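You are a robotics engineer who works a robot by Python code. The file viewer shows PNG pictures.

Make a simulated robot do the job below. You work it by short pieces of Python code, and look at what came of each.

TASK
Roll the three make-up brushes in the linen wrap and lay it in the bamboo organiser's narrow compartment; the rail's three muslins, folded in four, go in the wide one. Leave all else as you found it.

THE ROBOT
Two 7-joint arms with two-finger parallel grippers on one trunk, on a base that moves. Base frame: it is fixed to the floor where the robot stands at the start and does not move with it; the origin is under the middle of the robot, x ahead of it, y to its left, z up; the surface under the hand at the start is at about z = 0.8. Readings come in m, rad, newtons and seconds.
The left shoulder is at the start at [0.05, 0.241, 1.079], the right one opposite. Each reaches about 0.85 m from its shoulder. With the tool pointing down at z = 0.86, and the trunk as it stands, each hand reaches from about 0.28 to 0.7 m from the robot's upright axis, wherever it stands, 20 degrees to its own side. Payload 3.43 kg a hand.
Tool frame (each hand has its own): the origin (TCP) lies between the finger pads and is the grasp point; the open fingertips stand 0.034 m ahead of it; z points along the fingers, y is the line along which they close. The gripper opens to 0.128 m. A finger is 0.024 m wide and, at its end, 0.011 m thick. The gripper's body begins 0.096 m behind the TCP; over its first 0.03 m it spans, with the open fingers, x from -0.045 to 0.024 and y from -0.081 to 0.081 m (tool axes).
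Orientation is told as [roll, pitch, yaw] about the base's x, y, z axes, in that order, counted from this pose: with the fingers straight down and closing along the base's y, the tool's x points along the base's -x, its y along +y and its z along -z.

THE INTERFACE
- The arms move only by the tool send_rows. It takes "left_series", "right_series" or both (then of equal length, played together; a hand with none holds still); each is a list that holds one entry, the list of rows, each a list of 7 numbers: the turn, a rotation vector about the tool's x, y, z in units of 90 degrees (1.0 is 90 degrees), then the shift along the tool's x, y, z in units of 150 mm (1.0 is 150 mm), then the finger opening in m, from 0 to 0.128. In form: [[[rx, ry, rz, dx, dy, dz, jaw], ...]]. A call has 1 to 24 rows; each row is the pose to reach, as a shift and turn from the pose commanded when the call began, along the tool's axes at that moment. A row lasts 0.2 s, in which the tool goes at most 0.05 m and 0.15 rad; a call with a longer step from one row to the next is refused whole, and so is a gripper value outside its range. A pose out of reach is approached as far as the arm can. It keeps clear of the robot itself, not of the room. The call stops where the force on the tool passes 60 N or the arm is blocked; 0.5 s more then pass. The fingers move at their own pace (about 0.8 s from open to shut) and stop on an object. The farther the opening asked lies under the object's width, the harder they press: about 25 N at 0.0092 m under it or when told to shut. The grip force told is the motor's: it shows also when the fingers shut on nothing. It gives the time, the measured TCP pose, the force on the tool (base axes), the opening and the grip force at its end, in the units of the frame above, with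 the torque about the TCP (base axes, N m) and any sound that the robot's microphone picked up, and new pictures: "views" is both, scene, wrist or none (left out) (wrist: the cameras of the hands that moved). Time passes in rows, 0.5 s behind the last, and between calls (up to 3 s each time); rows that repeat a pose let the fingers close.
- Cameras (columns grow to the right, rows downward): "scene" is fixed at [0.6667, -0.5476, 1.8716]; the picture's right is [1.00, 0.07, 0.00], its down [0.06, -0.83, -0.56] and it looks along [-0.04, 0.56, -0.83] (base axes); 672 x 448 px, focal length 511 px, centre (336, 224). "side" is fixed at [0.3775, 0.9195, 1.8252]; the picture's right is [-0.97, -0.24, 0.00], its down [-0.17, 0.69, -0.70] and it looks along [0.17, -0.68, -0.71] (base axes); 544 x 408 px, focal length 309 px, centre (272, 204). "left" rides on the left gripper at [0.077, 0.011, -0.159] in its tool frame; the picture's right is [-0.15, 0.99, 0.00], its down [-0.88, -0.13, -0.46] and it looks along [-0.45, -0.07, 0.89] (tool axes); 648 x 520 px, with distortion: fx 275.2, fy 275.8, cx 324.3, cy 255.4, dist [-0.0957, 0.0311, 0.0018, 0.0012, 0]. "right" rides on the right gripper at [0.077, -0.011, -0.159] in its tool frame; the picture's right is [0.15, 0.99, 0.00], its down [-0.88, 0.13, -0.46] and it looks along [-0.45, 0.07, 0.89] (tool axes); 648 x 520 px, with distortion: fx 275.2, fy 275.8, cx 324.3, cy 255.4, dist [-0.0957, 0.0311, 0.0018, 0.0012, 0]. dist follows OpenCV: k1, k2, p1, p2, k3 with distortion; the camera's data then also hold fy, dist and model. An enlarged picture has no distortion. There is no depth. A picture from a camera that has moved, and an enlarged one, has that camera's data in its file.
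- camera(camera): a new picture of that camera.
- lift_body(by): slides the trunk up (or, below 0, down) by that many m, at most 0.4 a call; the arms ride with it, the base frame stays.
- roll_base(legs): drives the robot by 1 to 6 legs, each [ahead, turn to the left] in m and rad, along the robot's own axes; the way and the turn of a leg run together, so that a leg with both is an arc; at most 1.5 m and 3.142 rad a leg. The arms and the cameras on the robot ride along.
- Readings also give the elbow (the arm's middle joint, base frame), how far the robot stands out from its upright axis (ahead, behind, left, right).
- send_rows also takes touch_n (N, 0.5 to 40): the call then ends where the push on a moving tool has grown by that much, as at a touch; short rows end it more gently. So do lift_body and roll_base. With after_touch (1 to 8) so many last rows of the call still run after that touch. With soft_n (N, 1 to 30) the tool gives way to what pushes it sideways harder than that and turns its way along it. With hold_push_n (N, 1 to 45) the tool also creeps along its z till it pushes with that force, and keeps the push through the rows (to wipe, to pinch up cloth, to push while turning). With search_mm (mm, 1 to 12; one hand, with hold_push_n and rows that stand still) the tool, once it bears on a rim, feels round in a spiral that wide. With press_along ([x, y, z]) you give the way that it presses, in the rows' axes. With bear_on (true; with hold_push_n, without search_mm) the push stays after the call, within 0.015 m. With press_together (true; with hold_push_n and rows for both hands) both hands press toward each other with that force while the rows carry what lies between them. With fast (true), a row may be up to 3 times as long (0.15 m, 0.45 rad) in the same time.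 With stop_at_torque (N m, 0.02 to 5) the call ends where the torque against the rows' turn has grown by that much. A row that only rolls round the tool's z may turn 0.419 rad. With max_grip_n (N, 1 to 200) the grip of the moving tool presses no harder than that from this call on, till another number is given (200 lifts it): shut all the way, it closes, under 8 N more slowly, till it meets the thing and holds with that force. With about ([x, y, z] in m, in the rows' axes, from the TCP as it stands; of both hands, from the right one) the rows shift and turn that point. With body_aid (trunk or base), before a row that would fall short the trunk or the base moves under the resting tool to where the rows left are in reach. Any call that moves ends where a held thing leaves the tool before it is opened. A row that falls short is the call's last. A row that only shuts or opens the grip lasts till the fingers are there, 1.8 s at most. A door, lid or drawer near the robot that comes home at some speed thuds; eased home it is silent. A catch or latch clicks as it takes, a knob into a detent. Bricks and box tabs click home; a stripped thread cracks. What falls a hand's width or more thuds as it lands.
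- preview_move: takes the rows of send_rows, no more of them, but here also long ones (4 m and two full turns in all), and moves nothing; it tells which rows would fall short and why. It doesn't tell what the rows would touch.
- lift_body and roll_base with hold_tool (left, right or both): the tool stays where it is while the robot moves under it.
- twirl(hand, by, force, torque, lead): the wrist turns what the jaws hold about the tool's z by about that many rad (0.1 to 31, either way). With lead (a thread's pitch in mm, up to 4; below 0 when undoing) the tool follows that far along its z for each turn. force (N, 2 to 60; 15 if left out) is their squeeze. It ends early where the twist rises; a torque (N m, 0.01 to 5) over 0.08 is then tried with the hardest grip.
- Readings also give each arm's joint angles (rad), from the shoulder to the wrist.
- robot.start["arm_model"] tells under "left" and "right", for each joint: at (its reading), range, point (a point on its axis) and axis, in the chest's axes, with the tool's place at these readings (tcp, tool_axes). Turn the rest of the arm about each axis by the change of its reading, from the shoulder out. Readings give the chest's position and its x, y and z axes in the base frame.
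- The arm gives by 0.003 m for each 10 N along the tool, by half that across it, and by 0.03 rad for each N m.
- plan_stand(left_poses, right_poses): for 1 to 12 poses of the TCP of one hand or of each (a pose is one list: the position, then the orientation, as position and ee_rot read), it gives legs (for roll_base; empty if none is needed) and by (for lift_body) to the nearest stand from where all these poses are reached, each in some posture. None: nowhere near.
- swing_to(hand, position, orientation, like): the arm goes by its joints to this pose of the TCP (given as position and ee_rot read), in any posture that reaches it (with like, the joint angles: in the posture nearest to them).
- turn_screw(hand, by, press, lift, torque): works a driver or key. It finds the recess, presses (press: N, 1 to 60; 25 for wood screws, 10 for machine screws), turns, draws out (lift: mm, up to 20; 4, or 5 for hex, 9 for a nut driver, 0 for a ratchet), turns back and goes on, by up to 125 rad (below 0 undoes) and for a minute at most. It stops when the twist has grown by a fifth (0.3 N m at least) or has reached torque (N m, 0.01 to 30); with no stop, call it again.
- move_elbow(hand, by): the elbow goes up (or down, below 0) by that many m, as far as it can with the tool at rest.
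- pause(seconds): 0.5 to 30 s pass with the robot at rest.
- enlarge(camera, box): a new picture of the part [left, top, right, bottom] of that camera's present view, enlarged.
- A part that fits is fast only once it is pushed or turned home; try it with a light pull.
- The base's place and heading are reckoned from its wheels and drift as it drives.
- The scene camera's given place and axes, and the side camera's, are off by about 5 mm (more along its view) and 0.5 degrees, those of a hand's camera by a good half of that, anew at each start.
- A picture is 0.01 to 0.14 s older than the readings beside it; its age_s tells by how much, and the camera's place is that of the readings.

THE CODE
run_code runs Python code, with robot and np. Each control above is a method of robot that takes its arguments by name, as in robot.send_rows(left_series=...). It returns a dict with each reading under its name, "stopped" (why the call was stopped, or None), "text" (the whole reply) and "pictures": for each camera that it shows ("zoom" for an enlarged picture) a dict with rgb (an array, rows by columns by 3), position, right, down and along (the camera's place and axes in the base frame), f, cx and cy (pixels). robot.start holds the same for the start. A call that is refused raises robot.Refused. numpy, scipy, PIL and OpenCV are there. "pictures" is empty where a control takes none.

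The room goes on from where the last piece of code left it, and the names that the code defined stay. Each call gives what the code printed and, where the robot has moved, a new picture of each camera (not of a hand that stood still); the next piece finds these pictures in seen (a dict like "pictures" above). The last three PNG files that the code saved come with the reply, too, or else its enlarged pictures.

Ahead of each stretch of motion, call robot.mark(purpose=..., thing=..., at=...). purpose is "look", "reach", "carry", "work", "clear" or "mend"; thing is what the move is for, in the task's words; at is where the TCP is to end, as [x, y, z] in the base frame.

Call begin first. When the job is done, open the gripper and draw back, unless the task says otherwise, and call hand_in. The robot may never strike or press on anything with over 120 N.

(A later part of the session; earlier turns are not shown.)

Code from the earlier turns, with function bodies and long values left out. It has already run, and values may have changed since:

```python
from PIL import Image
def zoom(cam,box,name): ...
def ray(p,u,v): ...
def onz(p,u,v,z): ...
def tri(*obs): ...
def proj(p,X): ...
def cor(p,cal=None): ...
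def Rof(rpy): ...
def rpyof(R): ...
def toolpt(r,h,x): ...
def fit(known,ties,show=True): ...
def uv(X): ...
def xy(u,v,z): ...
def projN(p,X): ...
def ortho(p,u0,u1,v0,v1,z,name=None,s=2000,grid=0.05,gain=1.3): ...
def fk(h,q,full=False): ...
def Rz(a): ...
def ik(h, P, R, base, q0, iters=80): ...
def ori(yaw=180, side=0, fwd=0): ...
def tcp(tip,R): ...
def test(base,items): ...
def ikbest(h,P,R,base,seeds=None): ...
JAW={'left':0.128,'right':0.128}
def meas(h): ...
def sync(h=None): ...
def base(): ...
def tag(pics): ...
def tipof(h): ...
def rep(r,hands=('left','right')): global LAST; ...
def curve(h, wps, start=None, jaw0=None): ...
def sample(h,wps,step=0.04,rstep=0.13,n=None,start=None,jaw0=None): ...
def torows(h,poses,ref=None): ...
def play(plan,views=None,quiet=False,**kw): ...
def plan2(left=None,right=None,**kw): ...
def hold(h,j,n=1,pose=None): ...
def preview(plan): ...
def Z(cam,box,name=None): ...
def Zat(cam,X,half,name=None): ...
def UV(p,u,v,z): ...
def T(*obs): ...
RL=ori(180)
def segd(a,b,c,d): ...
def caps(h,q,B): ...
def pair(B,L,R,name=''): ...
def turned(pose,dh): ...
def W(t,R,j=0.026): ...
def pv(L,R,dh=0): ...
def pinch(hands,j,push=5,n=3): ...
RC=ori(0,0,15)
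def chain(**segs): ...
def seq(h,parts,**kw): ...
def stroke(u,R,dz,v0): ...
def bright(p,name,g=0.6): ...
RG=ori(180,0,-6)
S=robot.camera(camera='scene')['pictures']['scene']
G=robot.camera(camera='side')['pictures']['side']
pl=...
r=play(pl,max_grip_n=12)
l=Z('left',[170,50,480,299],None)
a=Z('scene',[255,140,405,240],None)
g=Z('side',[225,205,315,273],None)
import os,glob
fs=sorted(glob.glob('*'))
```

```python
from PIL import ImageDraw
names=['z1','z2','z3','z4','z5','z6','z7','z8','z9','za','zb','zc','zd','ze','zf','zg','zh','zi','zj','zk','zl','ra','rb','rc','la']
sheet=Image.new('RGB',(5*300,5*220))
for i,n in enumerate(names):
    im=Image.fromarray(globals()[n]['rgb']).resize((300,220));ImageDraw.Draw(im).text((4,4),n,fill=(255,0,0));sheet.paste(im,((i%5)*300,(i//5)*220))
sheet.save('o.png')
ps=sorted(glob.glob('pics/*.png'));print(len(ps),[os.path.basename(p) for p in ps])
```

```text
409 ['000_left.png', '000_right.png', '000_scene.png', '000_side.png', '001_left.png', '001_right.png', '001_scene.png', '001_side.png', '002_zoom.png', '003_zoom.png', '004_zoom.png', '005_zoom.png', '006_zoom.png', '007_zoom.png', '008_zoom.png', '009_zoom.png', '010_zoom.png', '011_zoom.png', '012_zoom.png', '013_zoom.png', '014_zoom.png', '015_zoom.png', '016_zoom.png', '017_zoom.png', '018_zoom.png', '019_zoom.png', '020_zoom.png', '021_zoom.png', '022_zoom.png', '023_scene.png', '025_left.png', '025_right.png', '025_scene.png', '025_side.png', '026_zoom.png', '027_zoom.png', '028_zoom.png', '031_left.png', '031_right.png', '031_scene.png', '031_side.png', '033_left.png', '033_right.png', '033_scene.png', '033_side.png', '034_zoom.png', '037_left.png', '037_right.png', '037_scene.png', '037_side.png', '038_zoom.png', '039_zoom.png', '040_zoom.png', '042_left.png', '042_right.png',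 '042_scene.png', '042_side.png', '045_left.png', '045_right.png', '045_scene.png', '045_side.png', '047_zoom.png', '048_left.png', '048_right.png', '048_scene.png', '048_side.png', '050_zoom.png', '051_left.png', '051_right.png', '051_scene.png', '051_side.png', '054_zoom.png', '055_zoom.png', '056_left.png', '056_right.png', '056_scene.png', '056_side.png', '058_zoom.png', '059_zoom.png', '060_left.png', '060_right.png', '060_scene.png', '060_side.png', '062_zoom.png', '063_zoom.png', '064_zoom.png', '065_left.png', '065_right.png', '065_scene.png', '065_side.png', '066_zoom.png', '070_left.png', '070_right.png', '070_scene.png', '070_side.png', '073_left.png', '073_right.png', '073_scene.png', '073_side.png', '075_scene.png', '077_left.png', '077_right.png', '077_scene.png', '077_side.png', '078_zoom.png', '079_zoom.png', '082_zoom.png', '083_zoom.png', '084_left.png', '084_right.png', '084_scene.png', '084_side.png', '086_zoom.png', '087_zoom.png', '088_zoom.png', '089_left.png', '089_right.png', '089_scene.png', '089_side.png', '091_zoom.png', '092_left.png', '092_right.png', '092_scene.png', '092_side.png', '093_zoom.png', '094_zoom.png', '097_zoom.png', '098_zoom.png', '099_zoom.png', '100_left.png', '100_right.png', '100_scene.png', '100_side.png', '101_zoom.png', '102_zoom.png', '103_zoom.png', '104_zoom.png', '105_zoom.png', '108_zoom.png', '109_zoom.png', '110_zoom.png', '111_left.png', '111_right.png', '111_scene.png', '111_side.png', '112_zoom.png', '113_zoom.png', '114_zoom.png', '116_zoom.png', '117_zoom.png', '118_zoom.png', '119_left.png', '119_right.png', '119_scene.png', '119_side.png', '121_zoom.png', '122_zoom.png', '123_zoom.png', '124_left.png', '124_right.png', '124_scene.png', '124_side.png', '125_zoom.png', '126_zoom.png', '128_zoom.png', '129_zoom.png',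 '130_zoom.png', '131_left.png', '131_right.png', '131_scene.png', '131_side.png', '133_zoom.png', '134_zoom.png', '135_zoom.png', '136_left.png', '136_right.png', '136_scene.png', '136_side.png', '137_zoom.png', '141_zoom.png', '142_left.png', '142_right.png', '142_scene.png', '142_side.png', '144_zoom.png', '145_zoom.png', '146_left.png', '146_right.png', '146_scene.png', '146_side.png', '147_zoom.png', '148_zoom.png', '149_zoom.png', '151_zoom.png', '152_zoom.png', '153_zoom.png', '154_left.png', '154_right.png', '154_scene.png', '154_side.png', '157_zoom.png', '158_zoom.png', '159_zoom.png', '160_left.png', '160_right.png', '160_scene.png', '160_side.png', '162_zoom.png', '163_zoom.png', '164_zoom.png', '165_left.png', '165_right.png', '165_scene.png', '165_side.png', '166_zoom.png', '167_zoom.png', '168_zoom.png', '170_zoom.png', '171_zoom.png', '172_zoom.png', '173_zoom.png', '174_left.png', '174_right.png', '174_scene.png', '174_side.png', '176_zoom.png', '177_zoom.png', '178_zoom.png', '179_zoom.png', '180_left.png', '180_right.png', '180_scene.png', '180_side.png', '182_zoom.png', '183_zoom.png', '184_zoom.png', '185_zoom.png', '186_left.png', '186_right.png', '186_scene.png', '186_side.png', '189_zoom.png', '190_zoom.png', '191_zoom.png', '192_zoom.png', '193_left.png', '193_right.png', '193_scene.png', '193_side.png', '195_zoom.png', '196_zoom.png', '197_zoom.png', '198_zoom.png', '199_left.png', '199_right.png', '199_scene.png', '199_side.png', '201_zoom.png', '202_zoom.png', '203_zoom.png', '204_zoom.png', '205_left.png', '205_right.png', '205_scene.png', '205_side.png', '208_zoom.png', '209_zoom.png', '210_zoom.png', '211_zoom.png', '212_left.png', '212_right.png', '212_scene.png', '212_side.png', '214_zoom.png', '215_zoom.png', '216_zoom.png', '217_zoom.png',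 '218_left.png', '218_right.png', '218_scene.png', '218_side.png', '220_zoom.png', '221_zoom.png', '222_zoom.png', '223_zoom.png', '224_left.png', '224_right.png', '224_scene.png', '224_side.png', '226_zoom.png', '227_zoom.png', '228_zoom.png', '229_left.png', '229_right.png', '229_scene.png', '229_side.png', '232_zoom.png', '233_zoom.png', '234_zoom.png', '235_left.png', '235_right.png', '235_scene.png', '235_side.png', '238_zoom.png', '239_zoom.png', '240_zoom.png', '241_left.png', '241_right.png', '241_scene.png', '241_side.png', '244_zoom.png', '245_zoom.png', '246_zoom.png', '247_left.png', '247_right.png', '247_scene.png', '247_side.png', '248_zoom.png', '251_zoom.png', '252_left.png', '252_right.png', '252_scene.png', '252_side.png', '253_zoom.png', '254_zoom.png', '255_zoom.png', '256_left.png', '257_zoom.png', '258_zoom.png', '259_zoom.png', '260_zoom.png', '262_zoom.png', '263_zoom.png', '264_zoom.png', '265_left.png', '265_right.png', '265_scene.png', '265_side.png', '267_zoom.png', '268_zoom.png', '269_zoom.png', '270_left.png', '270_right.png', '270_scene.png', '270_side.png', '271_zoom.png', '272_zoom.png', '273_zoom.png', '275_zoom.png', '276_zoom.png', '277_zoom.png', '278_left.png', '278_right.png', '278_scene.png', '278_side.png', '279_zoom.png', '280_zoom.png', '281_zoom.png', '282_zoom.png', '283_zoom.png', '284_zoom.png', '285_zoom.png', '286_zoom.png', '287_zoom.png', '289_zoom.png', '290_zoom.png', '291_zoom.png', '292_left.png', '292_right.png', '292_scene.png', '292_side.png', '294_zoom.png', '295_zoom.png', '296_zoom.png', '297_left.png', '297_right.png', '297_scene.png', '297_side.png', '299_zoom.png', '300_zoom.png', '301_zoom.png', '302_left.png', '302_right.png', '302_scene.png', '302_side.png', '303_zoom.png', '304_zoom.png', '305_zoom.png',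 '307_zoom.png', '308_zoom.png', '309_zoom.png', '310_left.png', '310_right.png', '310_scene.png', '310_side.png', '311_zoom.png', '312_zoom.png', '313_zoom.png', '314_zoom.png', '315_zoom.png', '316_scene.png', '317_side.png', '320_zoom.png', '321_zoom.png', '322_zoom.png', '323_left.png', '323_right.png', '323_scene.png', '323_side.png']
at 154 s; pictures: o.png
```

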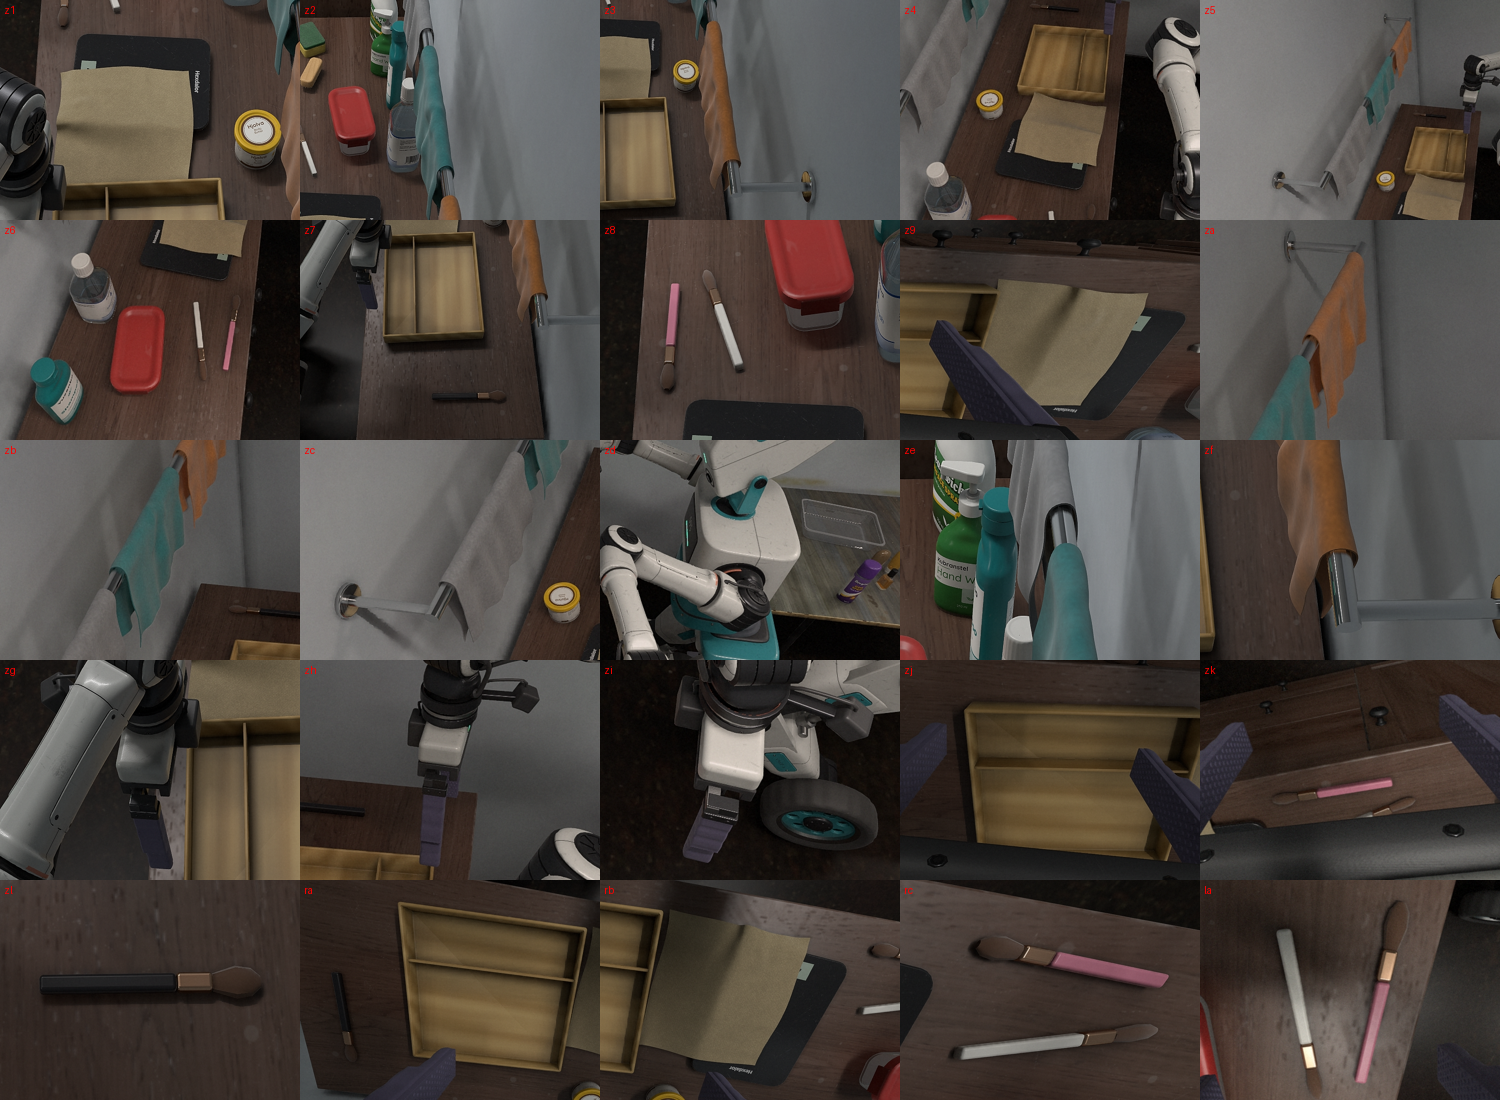

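```python
def sheetof(ids,name,w=420,h=320,nc=4):
    fs=[p for p in ps if any(os.path.basename(p).startswith(i) for i in ids)]
    sh=Image.new('RGB',(nc*w,((len(fs)+nc-1)//nc)*h))
    for i,p in enumerate(fs):
        im=Image.open(p).convert('RGB').resize((w,h));im=im.point(lambda x:int(255*(x/255)**0.75));ImageDraw.Draw(im).text((4,4),os.path.basename(p),fill=(255,0,0));sh.paste(im,((i%nc)*w,(i//nc)*h))
    sh.save(name)
sheetof(['054','055','062','063','064','066','078','079','082','083','086','091'],'o1.png')
sheetof(['097','108','116','121','128','133','144','151','157','162','170','176'],'o2.png')
sheetof(['182','183','189','190','195','196','201','202','208','209','214','220'],'o3.png')
```

```text
at 154 s; pictures: o1.png, o2.png, o3.png
```

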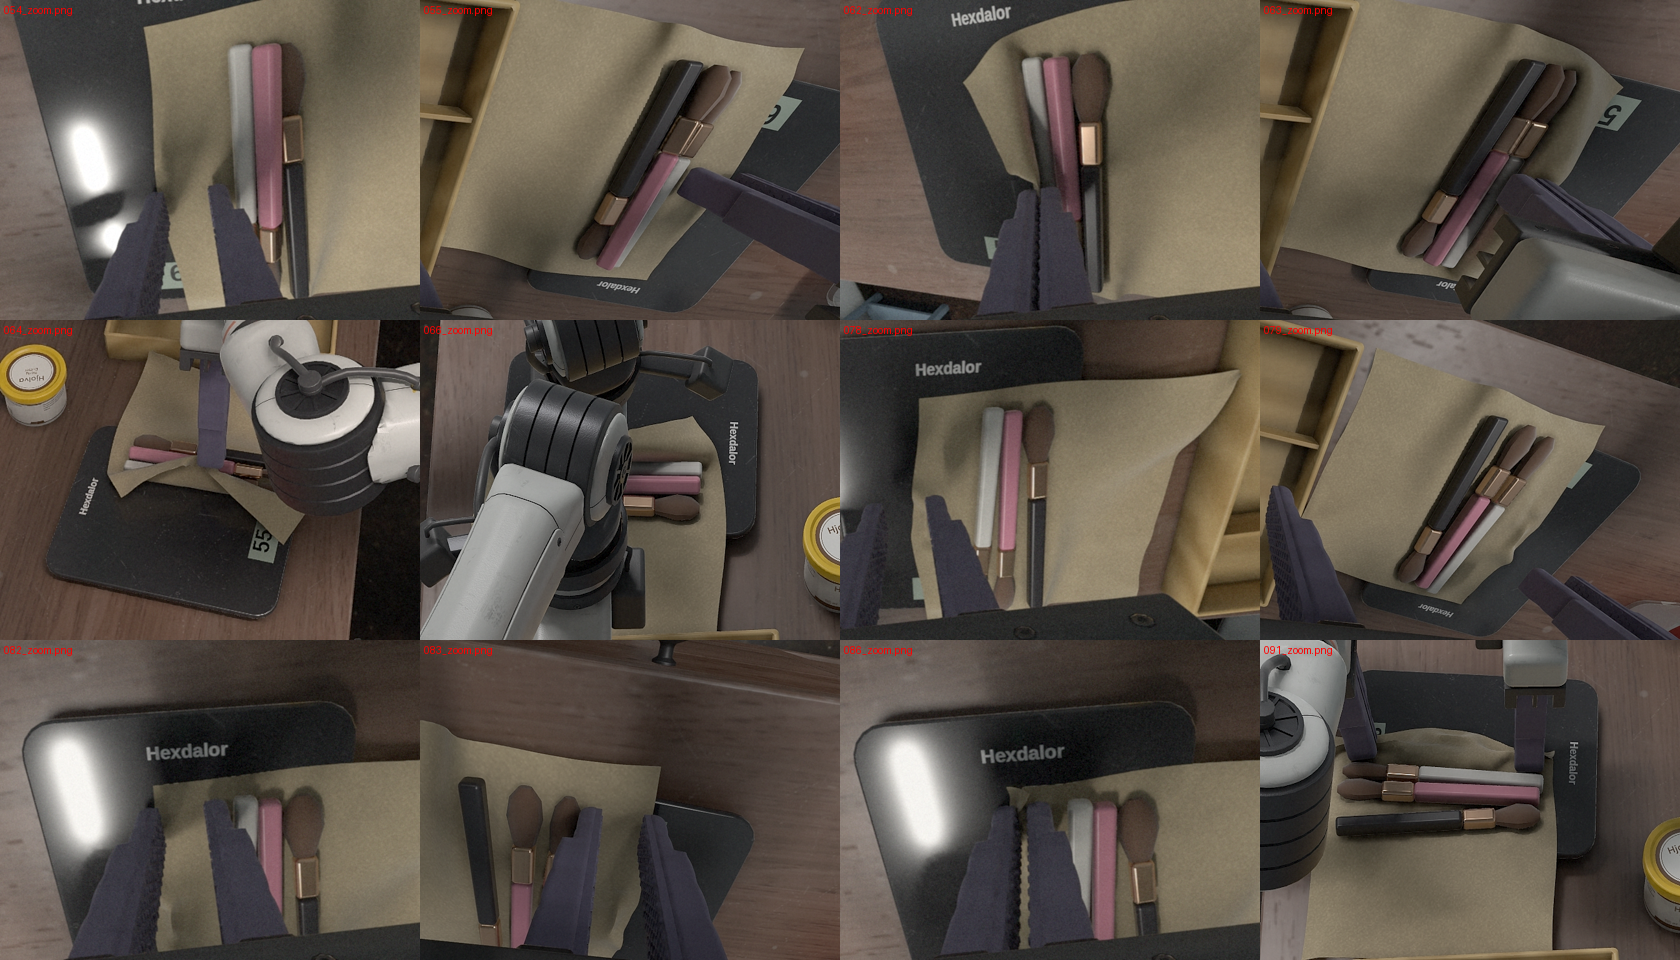

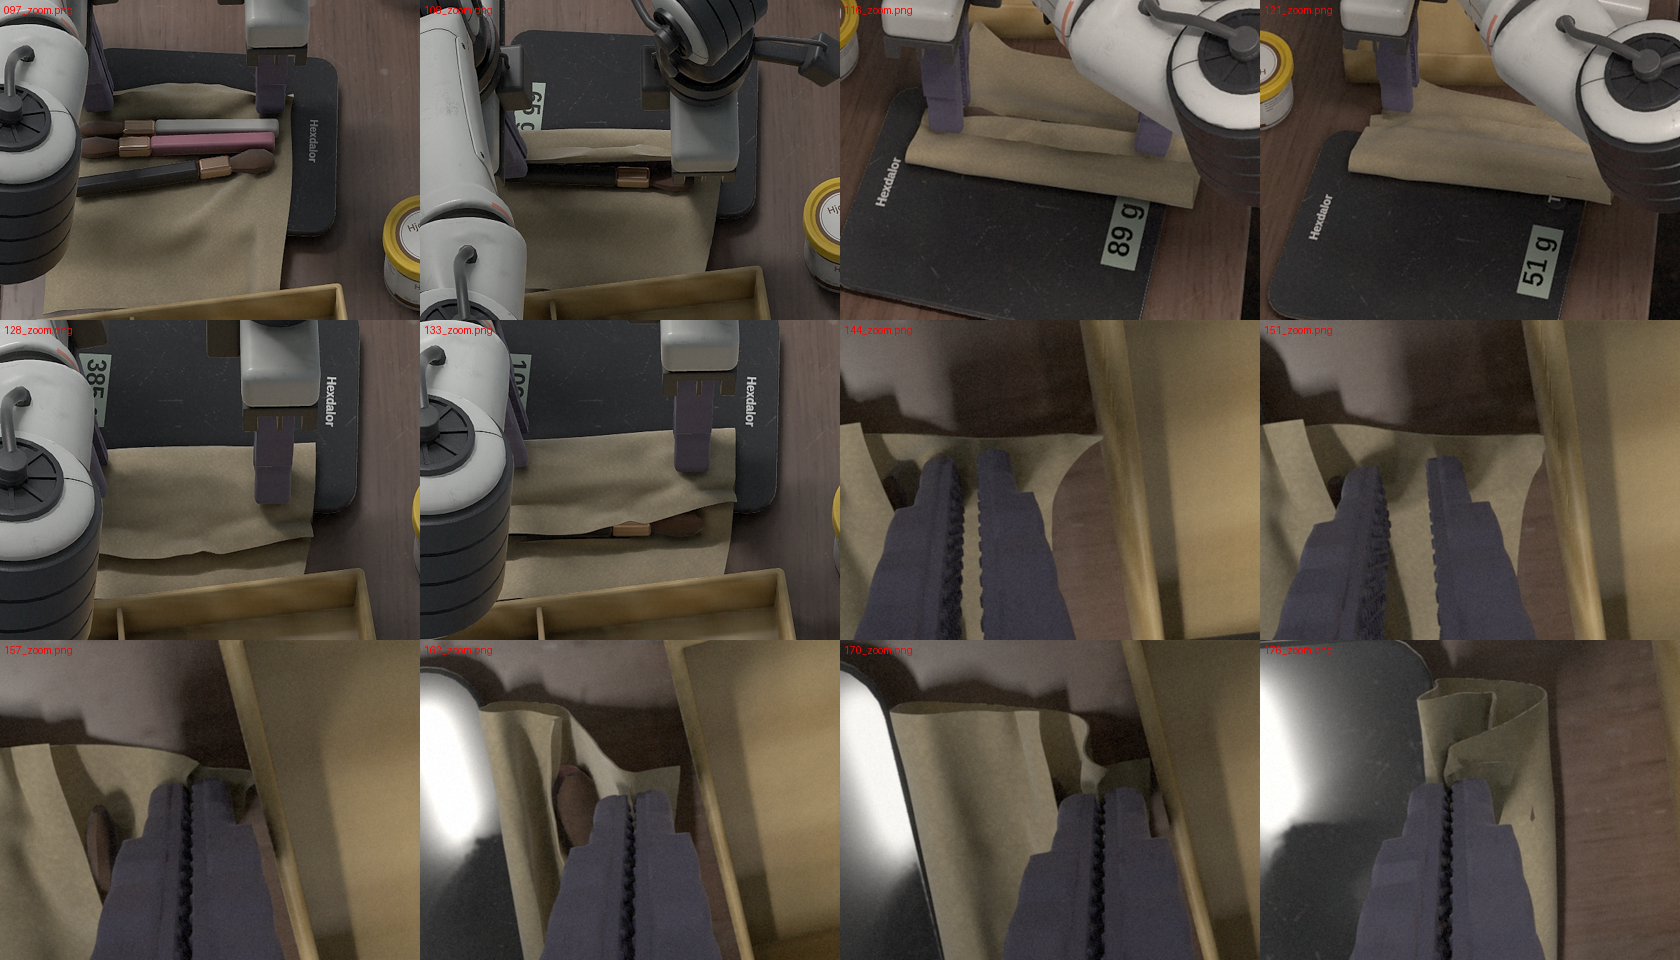

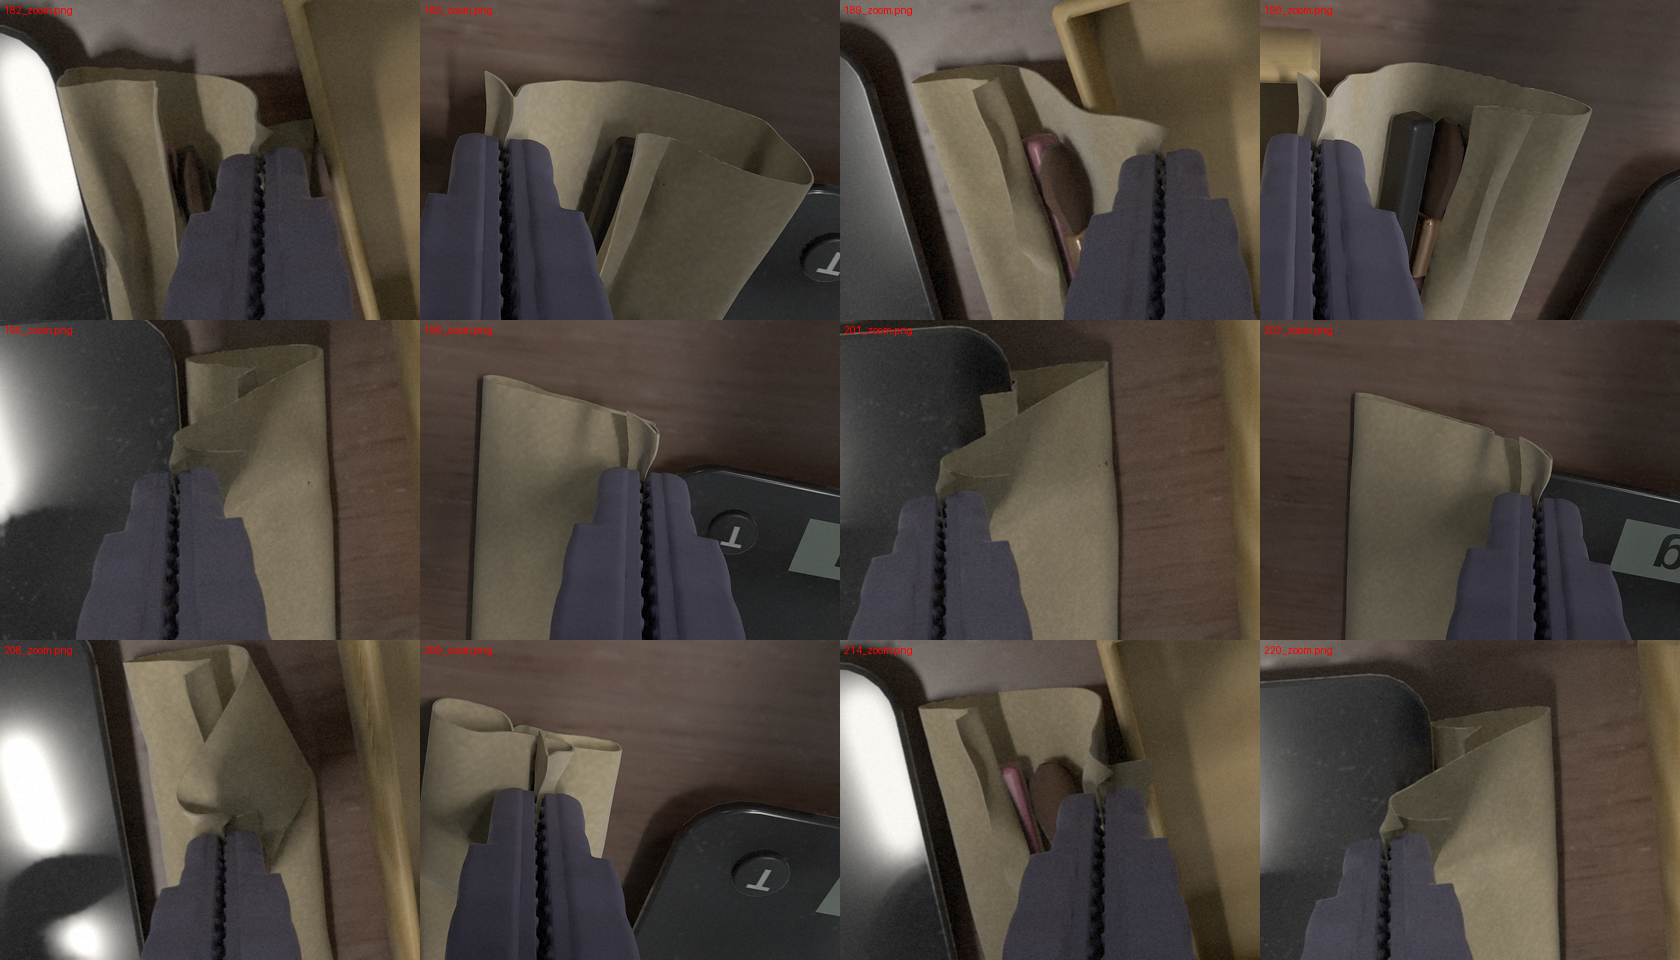

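```python
c=Z('right',[360,90,490,194],None);bright(c,'c.png',0.7)
l=Z('left',[230,70,380,190],None);bright(l,'l.png',0.7)
a=Z('scene',[265,180,375,253],None);bright(a,'a.png',0.7)
g=Z('side',[235,222,305,275],None)
print(tipof('left'),JAW)
```

```text
[0.5953 0.1233 0.8495] {'left': 0.0, 'right': 0.036}
at 154 s; pictures: c.png, l.png, a.png
```

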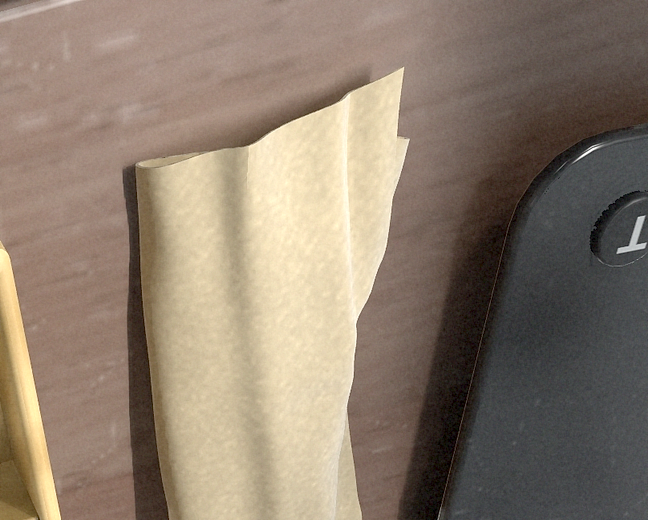

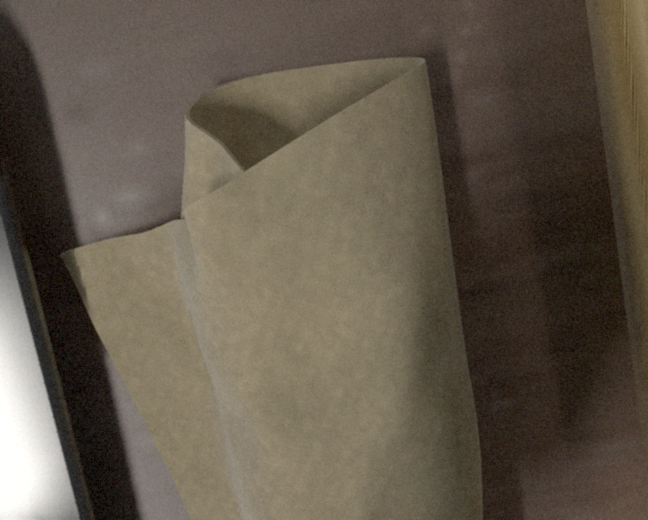

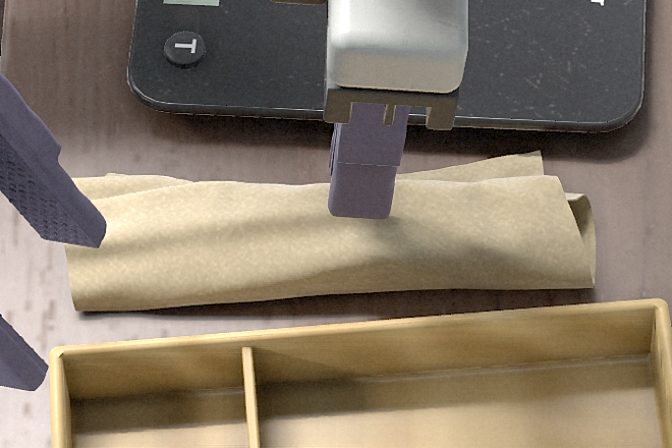

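```python
bright(g,'g.png',0.7)
c2=Z('right',[370,150,500,254],None);bright(c2,'c.png',0.7)
print('far front',T((l,426,61),(a,594,286)))
print('far rear inner',T((l,187,118),(a,584,195)))
print('far rear top',T((l,184,214),(a,558,177)))
print('far tail',T((l,63,253),(a,540,151)))
print('near front',T((c,137,166),(a,76,310)))
print('near inner',T((c,408,139),(a,107,175)))
for z in (0.806,0.812,0.818,0.824):
    print(z,'scene front',[UV(a,x,y,z)[:2].round(3).tolist() for x,y in [(200,308),(290,298),(350,293),(470,290)]],'rear',[UV(a,x,y,z)[:2].round(3).tolist() for x,y in [(200,181),(260,182),(320,183),(420,180)]])
    print('    right front',[UV(c,x,y,z)[:2].round(3).tolist() for x,y in [(142,290),(155,420),(170,515)]],'rear',[UV(c,x,y,z)[:2].round(3).tolist() for x,y in [(356,325),(346,410),(338,515),(361,515)]])
    print('    left front',[UV(l,x,y,z)[:2].round(3).tolist() for x,y in [(455,270),(482,460)]],'rear',[UV(l,x,y,z)[:2].round(3).tolist() for x,y in [(212,380),(245,515),(190,515)]])
```

```text
far front (array([0.6893, 0.1023, 0.8083]), [0.0005, 0.0005])
far rear inner (array([0.6874, 0.1431, 0.815 ]), [0.0001, 0.0001])
far rear top (array([0.6755, 0.1453, 0.8254]), [0.0009, 0.0009])
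far tail (array([0.6705, 0.1729, 0.8054]), [0.0001, 0.0001])
near front (array([0.4783, 0.0963, 0.8056]), [0.0001, 0.0001])
near inner (array([0.4884, 0.1625, 0.8075]), [0.0, 0.0])
0.806 scene front [[0.529, 0.096], [0.566, 0.1], [0.59, 0.102], [0.639, 0.103]] rear [[0.527, 0.16], [0.552, 0.159], [0.578, 0.158], [0.62, 0.158]]
    right front [[0.509, 0.096], [0.548, 0.098], [0.581, 0.102]] rear [[0.535, 0.154], [0.561, 0.154], [0.597, 0.154], [0.599, 0.161]]
    left front [[0.656, 0.102], [0.62, 0.102]] rear [[0.644, 0.152], [0.617, 0.152], [0.619, 0.163]]
0.812 scene front [[0.529, 0.092], [0.566, 0.096], [0.59, 0.098], [0.639, 0.099]] rear [[0.528, 0.155], [0.553, 0.154], [0.578, 0.153], [0.62, 0.154]]
    right front [[0.506, 0.094], [0.544, 0.097], [0.577, 0.1]] rear [[0.532, 0.152], [0.557, 0.151], [0.592, 0.151], [0.594, 0.158]]
    left front [[0.657, 0.102], [0.622, 0.102]] rear [[0.646, 0.15], [0.619, 0.151], [0.621, 0.162]]
0.818 scene front [[0.53, 0.088], [0.566, 0.092], [0.59, 0.094], [0.639, 0.095]] rear [[0.528, 0.151], [0.553, 0.15], [0.578, 0.149], [0.62, 0.15]]
    right front [[0.503, 0.093], [0.54, 0.095], [0.572, 0.098]] rear [[0.528, 0.149], [0.553, 0.148], [0.588, 0.148], [0.59, 0.155]]
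    left front [[0.658, 0.102], [0.624, 0.102]] rear [[0.647, 0.149], [0.621, 0.15], [0.623, 0.16]]
0.824 scene front [[0.53, 0.084], [0.566, 0.088], [0.591, 0.09], [0.639, 0.091]] rear [[0.529, 0.147], [0.554, 0.146], [0.578, 0.145], [0.619, 0.146]]
    right front [[0.5, 0.091], [0.537, 0.093], [0.568, 0.096]] rear [[0.524, 0.146], [0.549, 0.145], [0.583, 0.145], [0.585, 0.152]]
    left front [[0.659, 0.103], [0.625, 0.102]] rear [[0.648, 0.148], [0.623, 0.148], [0.624, 0.159]]
at 154 s; pictures: g.png, c.png
```

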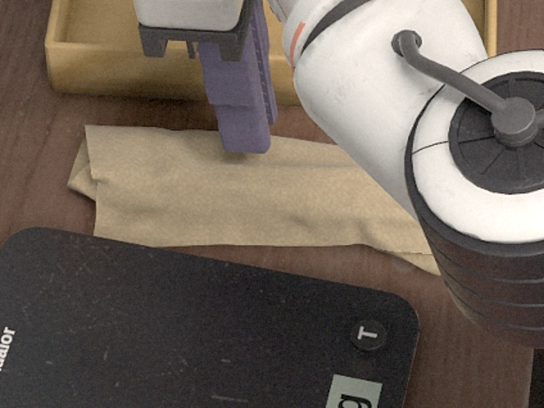

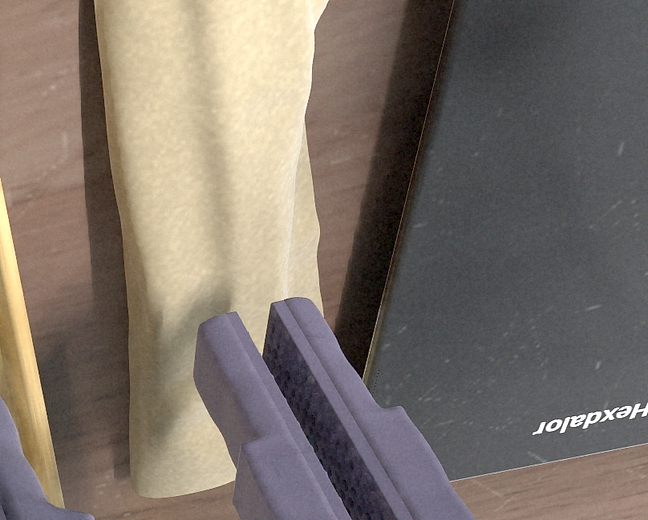

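```python
robot.mark(purpose='mend',thing='rolled linen wrap',at=list(map(float,tcp(xy(0.58,0.124,0.802),RL))))
JAW['left']=0.02
pl={'left':seq('left',[([((0.584,0.126,0.842),ori(180,0,-1),0.07)],3),([((0.580,0.1265,0.825),RL,0.07),((0.580,0.1265,0.8030),RL,0.07)],5)])}
pl['left']+=[W((0.580,0.1255,0.8024),RL,0.055),W((0.580,0.124,0.8022),RL,0.044),W((0.580,0.123,0.8022),RL,0.0),W((0.580,0.123,0.8022),RL,0.0)]
r=play(pl,max_grip_n=200)
c=Z('right',[350,90,520,226],None);bright(c,'c.png',0.7)
l=Z('left',[190,50,460,266],None);bright(l,'l.png',0.7)
g=Z('side',[235,222,305,275],None);bright(g,'g.png',0.7)
```

```text
t 158.1 stopped None
  left tip [0.58   0.1226 0.8025] rot [   0.     0.1 -174.7] F [-0.2, -0.5, 0.5] w 0.0269 g 24.8 q [ 1.23  0.1  -1.59  1.35 -1.89  1.44  1.14]
   ["left joints allow a turn about the tool's z of: [4.189, -1.92]"]
at 160 s; pictures: scene, left, side, c.png, l.png, g.png
```

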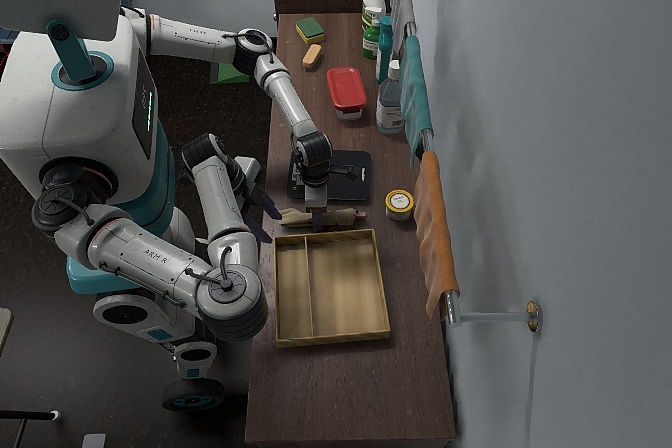

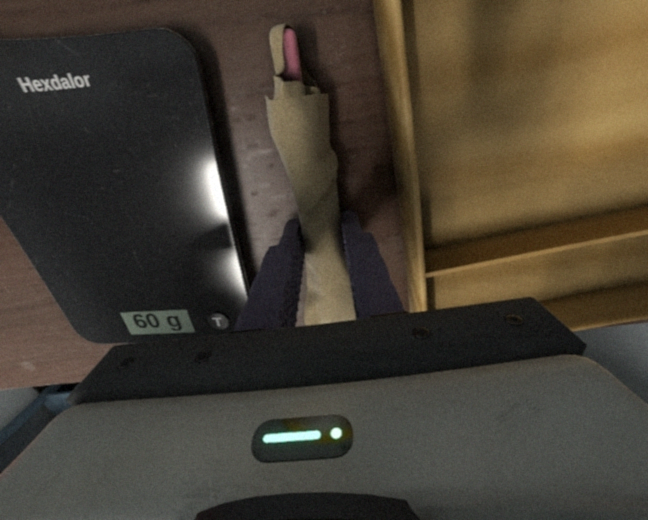

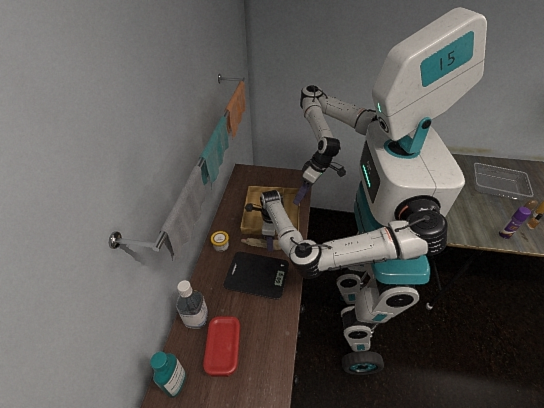

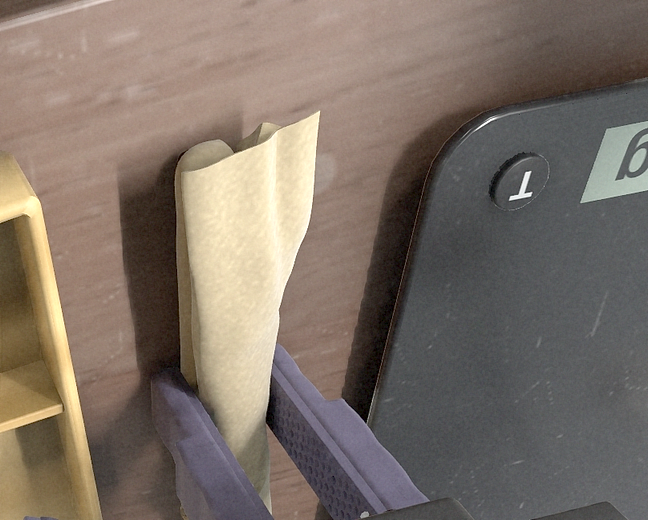

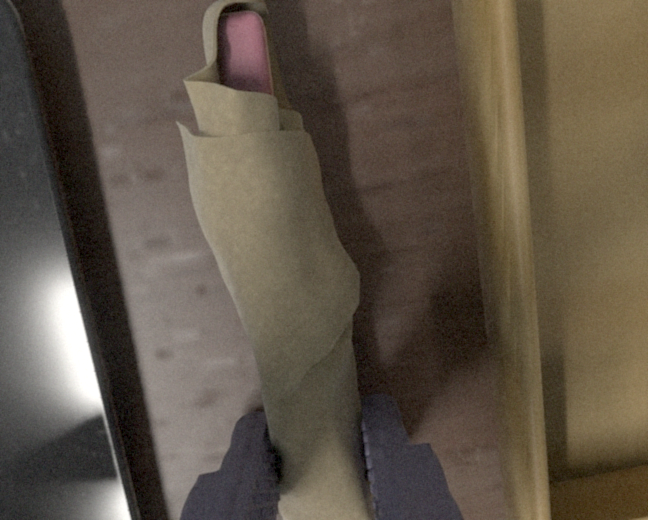

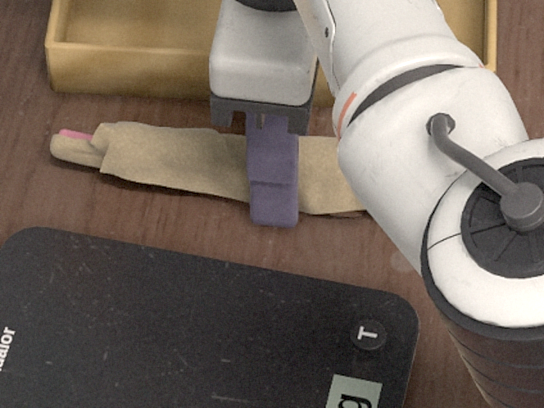

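```python
l=Z('left',[235,10,355,106],None);bright(l,'l.png',0.7)
a=Z('scene',[268,183,378,256],None);bright(a,'a.png',0.7)
c=Z('right',[380,105,470,177],None);bright(c,'c.png',0.7)
g=Z('side',[235,222,305,275],None)
```

```text
at 166 s; pictures: l.png, a.png, c.png
```

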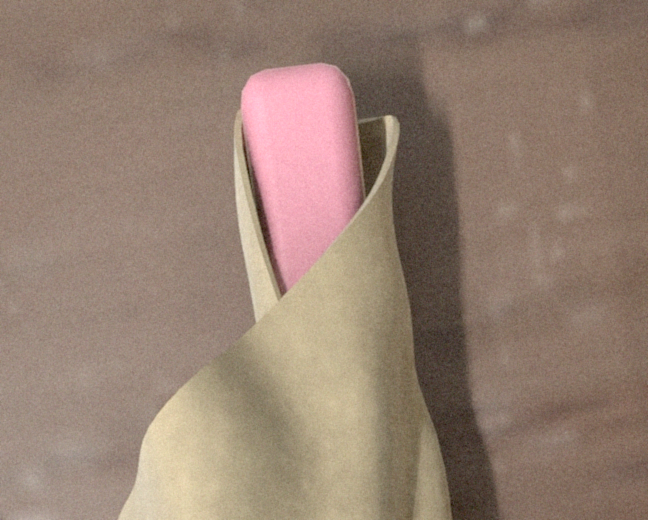

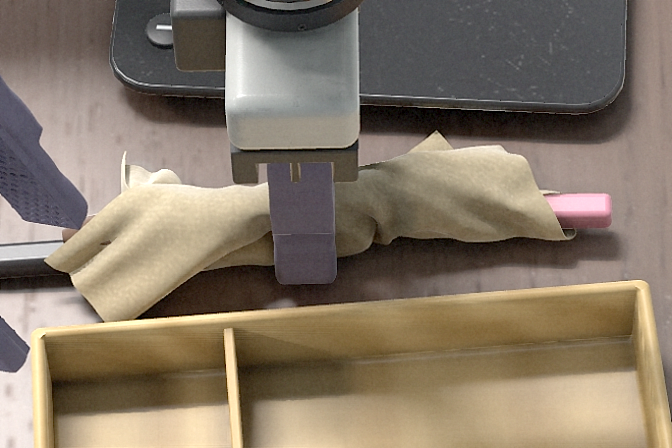

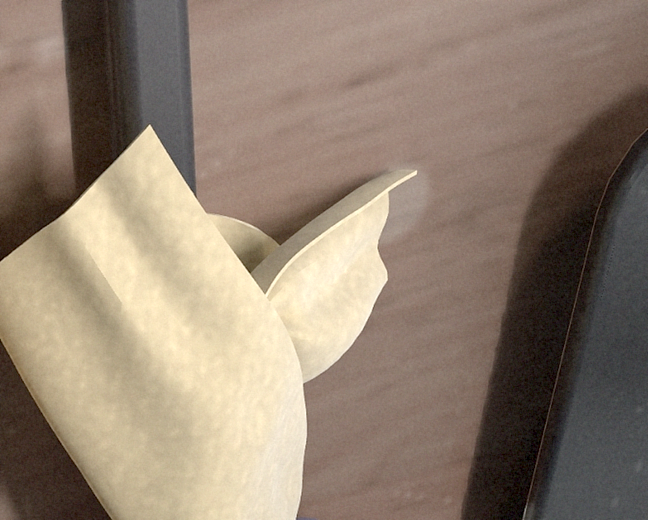

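```python
robot.mark(purpose='mend',thing='rolled linen wrap',at=list(map(float,tcp(xy(0.58,0.123,0.8025),RL))))
r=play({'left':hold('left',0.05,3)})
a=Z('scene',[235,170,385,270],None);bright(a,'a.png',0.7)
c=Z('right',[340,60,520,204],None);bright(c,'c.png',0.7)
l=Z('left',[190,10,460,226],None);bright(l,'l.png',0.7)
```

```text
t 167.2 stopped None
  left tip [0.58   0.123  0.8018] rot [   0.     0.1 -174.8] F [0.0, 0.0, 0.6] w 0.0502 g 0.1 q [ 1.23  0.11 -1.59  1.35 -1.89  1.44  1.13]
   ['left_mean force: [-0.15, 0.01, 0.81]', 'right_mean force: [2.88, -0.81, -1.15]', "left joints allow a turn about the tool's z of: [4.189, -1.92]"]
at 167 s; pictures: scene, left, side, a.png, c.png, l.png
```

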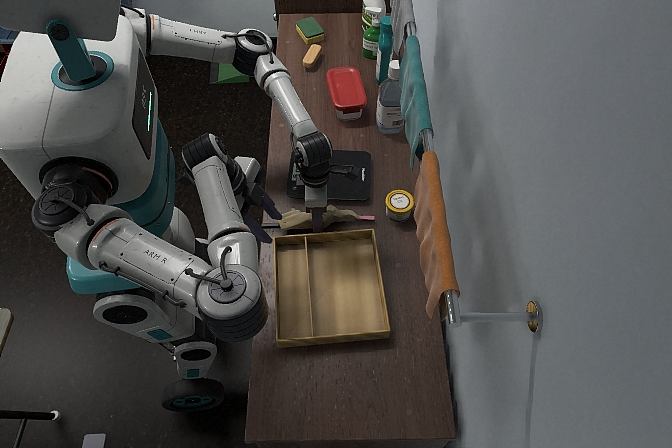

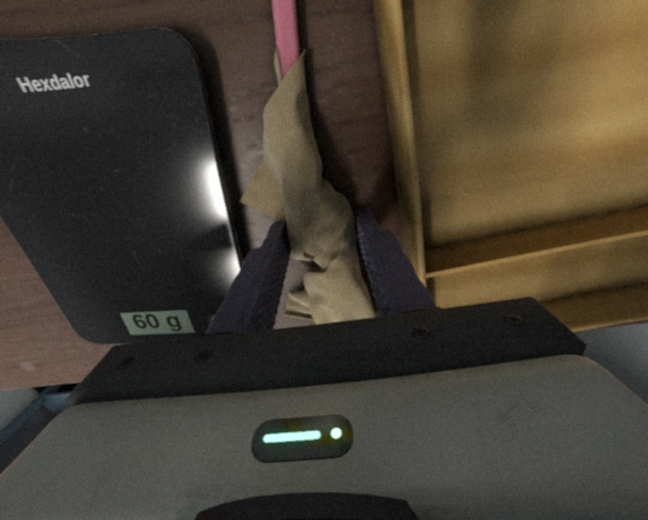

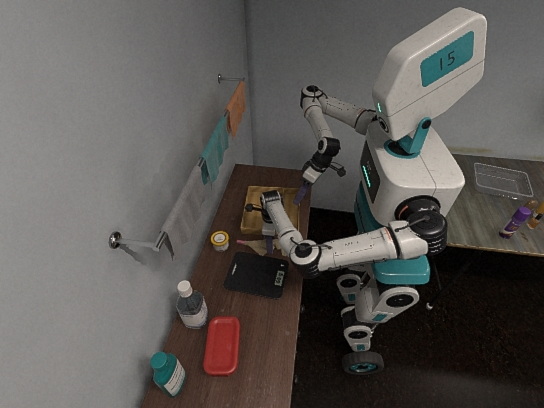

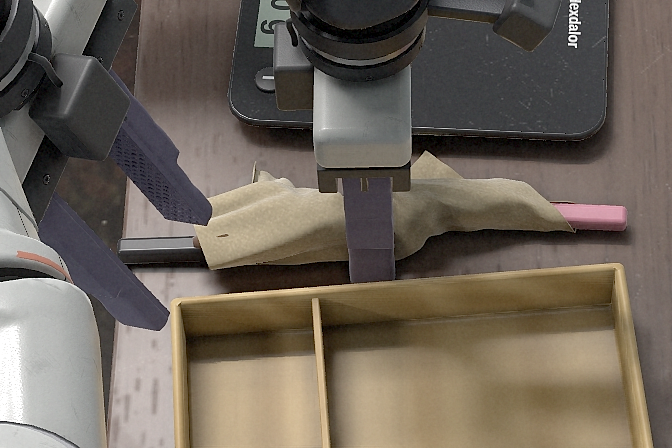

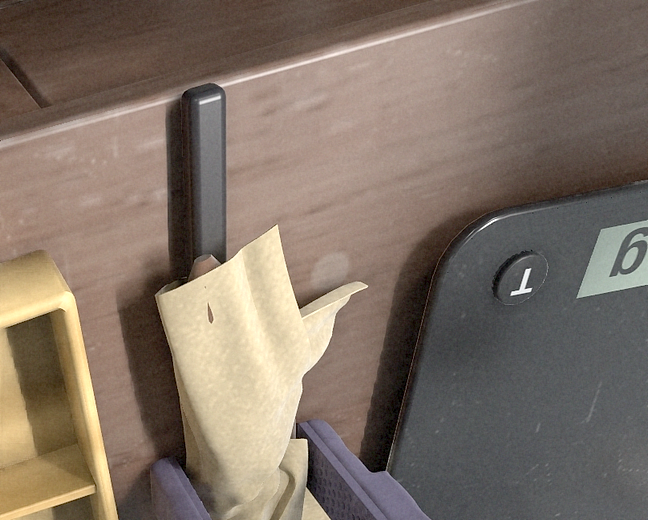

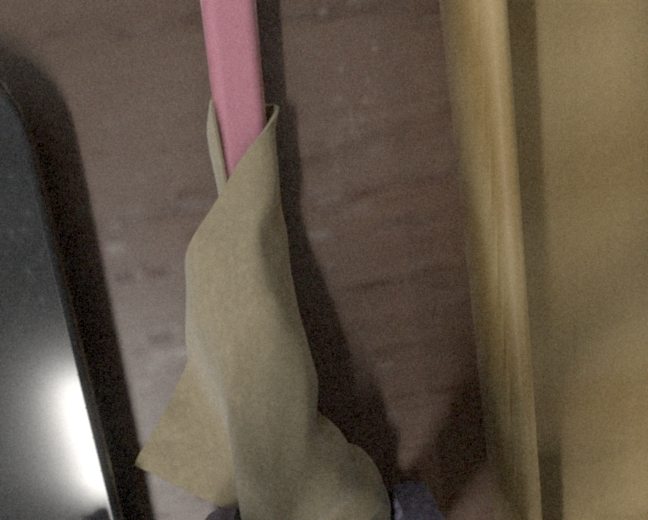

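```python
robot.mark(purpose='mend',thing='rolled linen wrap',at=list(map(float,tcp(xy(0.60,0.15,0.90),RL))))
pl=plan2(left=[((0.580,0.125,0.812),RL,0.062),((0.582,0.128,0.855),RL,0.062),((0.57,0.15,0.895),RL,0.062)],step=0.02)
r=play(pl)
a=Z('scene',[250,170,390,263],None);bright(a,'a.png',0.7)
c=Z('right',[340,70,540,230],None);bright(c,'c.png',0.7)
l=Z('left',[230,20,520,252],None);bright(l,'l.png',0.7)
```

```text
t 169.1 stopped None
  left tip [0.5696 0.1497 0.8954] rot [   0.1    0.1 -174.8] F [0.6, -0.4, 0.2] w 0.0622 g 0.2 q [ 1.36  0.22 -1.49  1.56 -1.77  1.6   1.19]
   ["left joints allow a turn about the tool's z of: [4.189, -1.92]"]
at 169 s; pictures: scene, left, side, a.png, c.png, l.png
```

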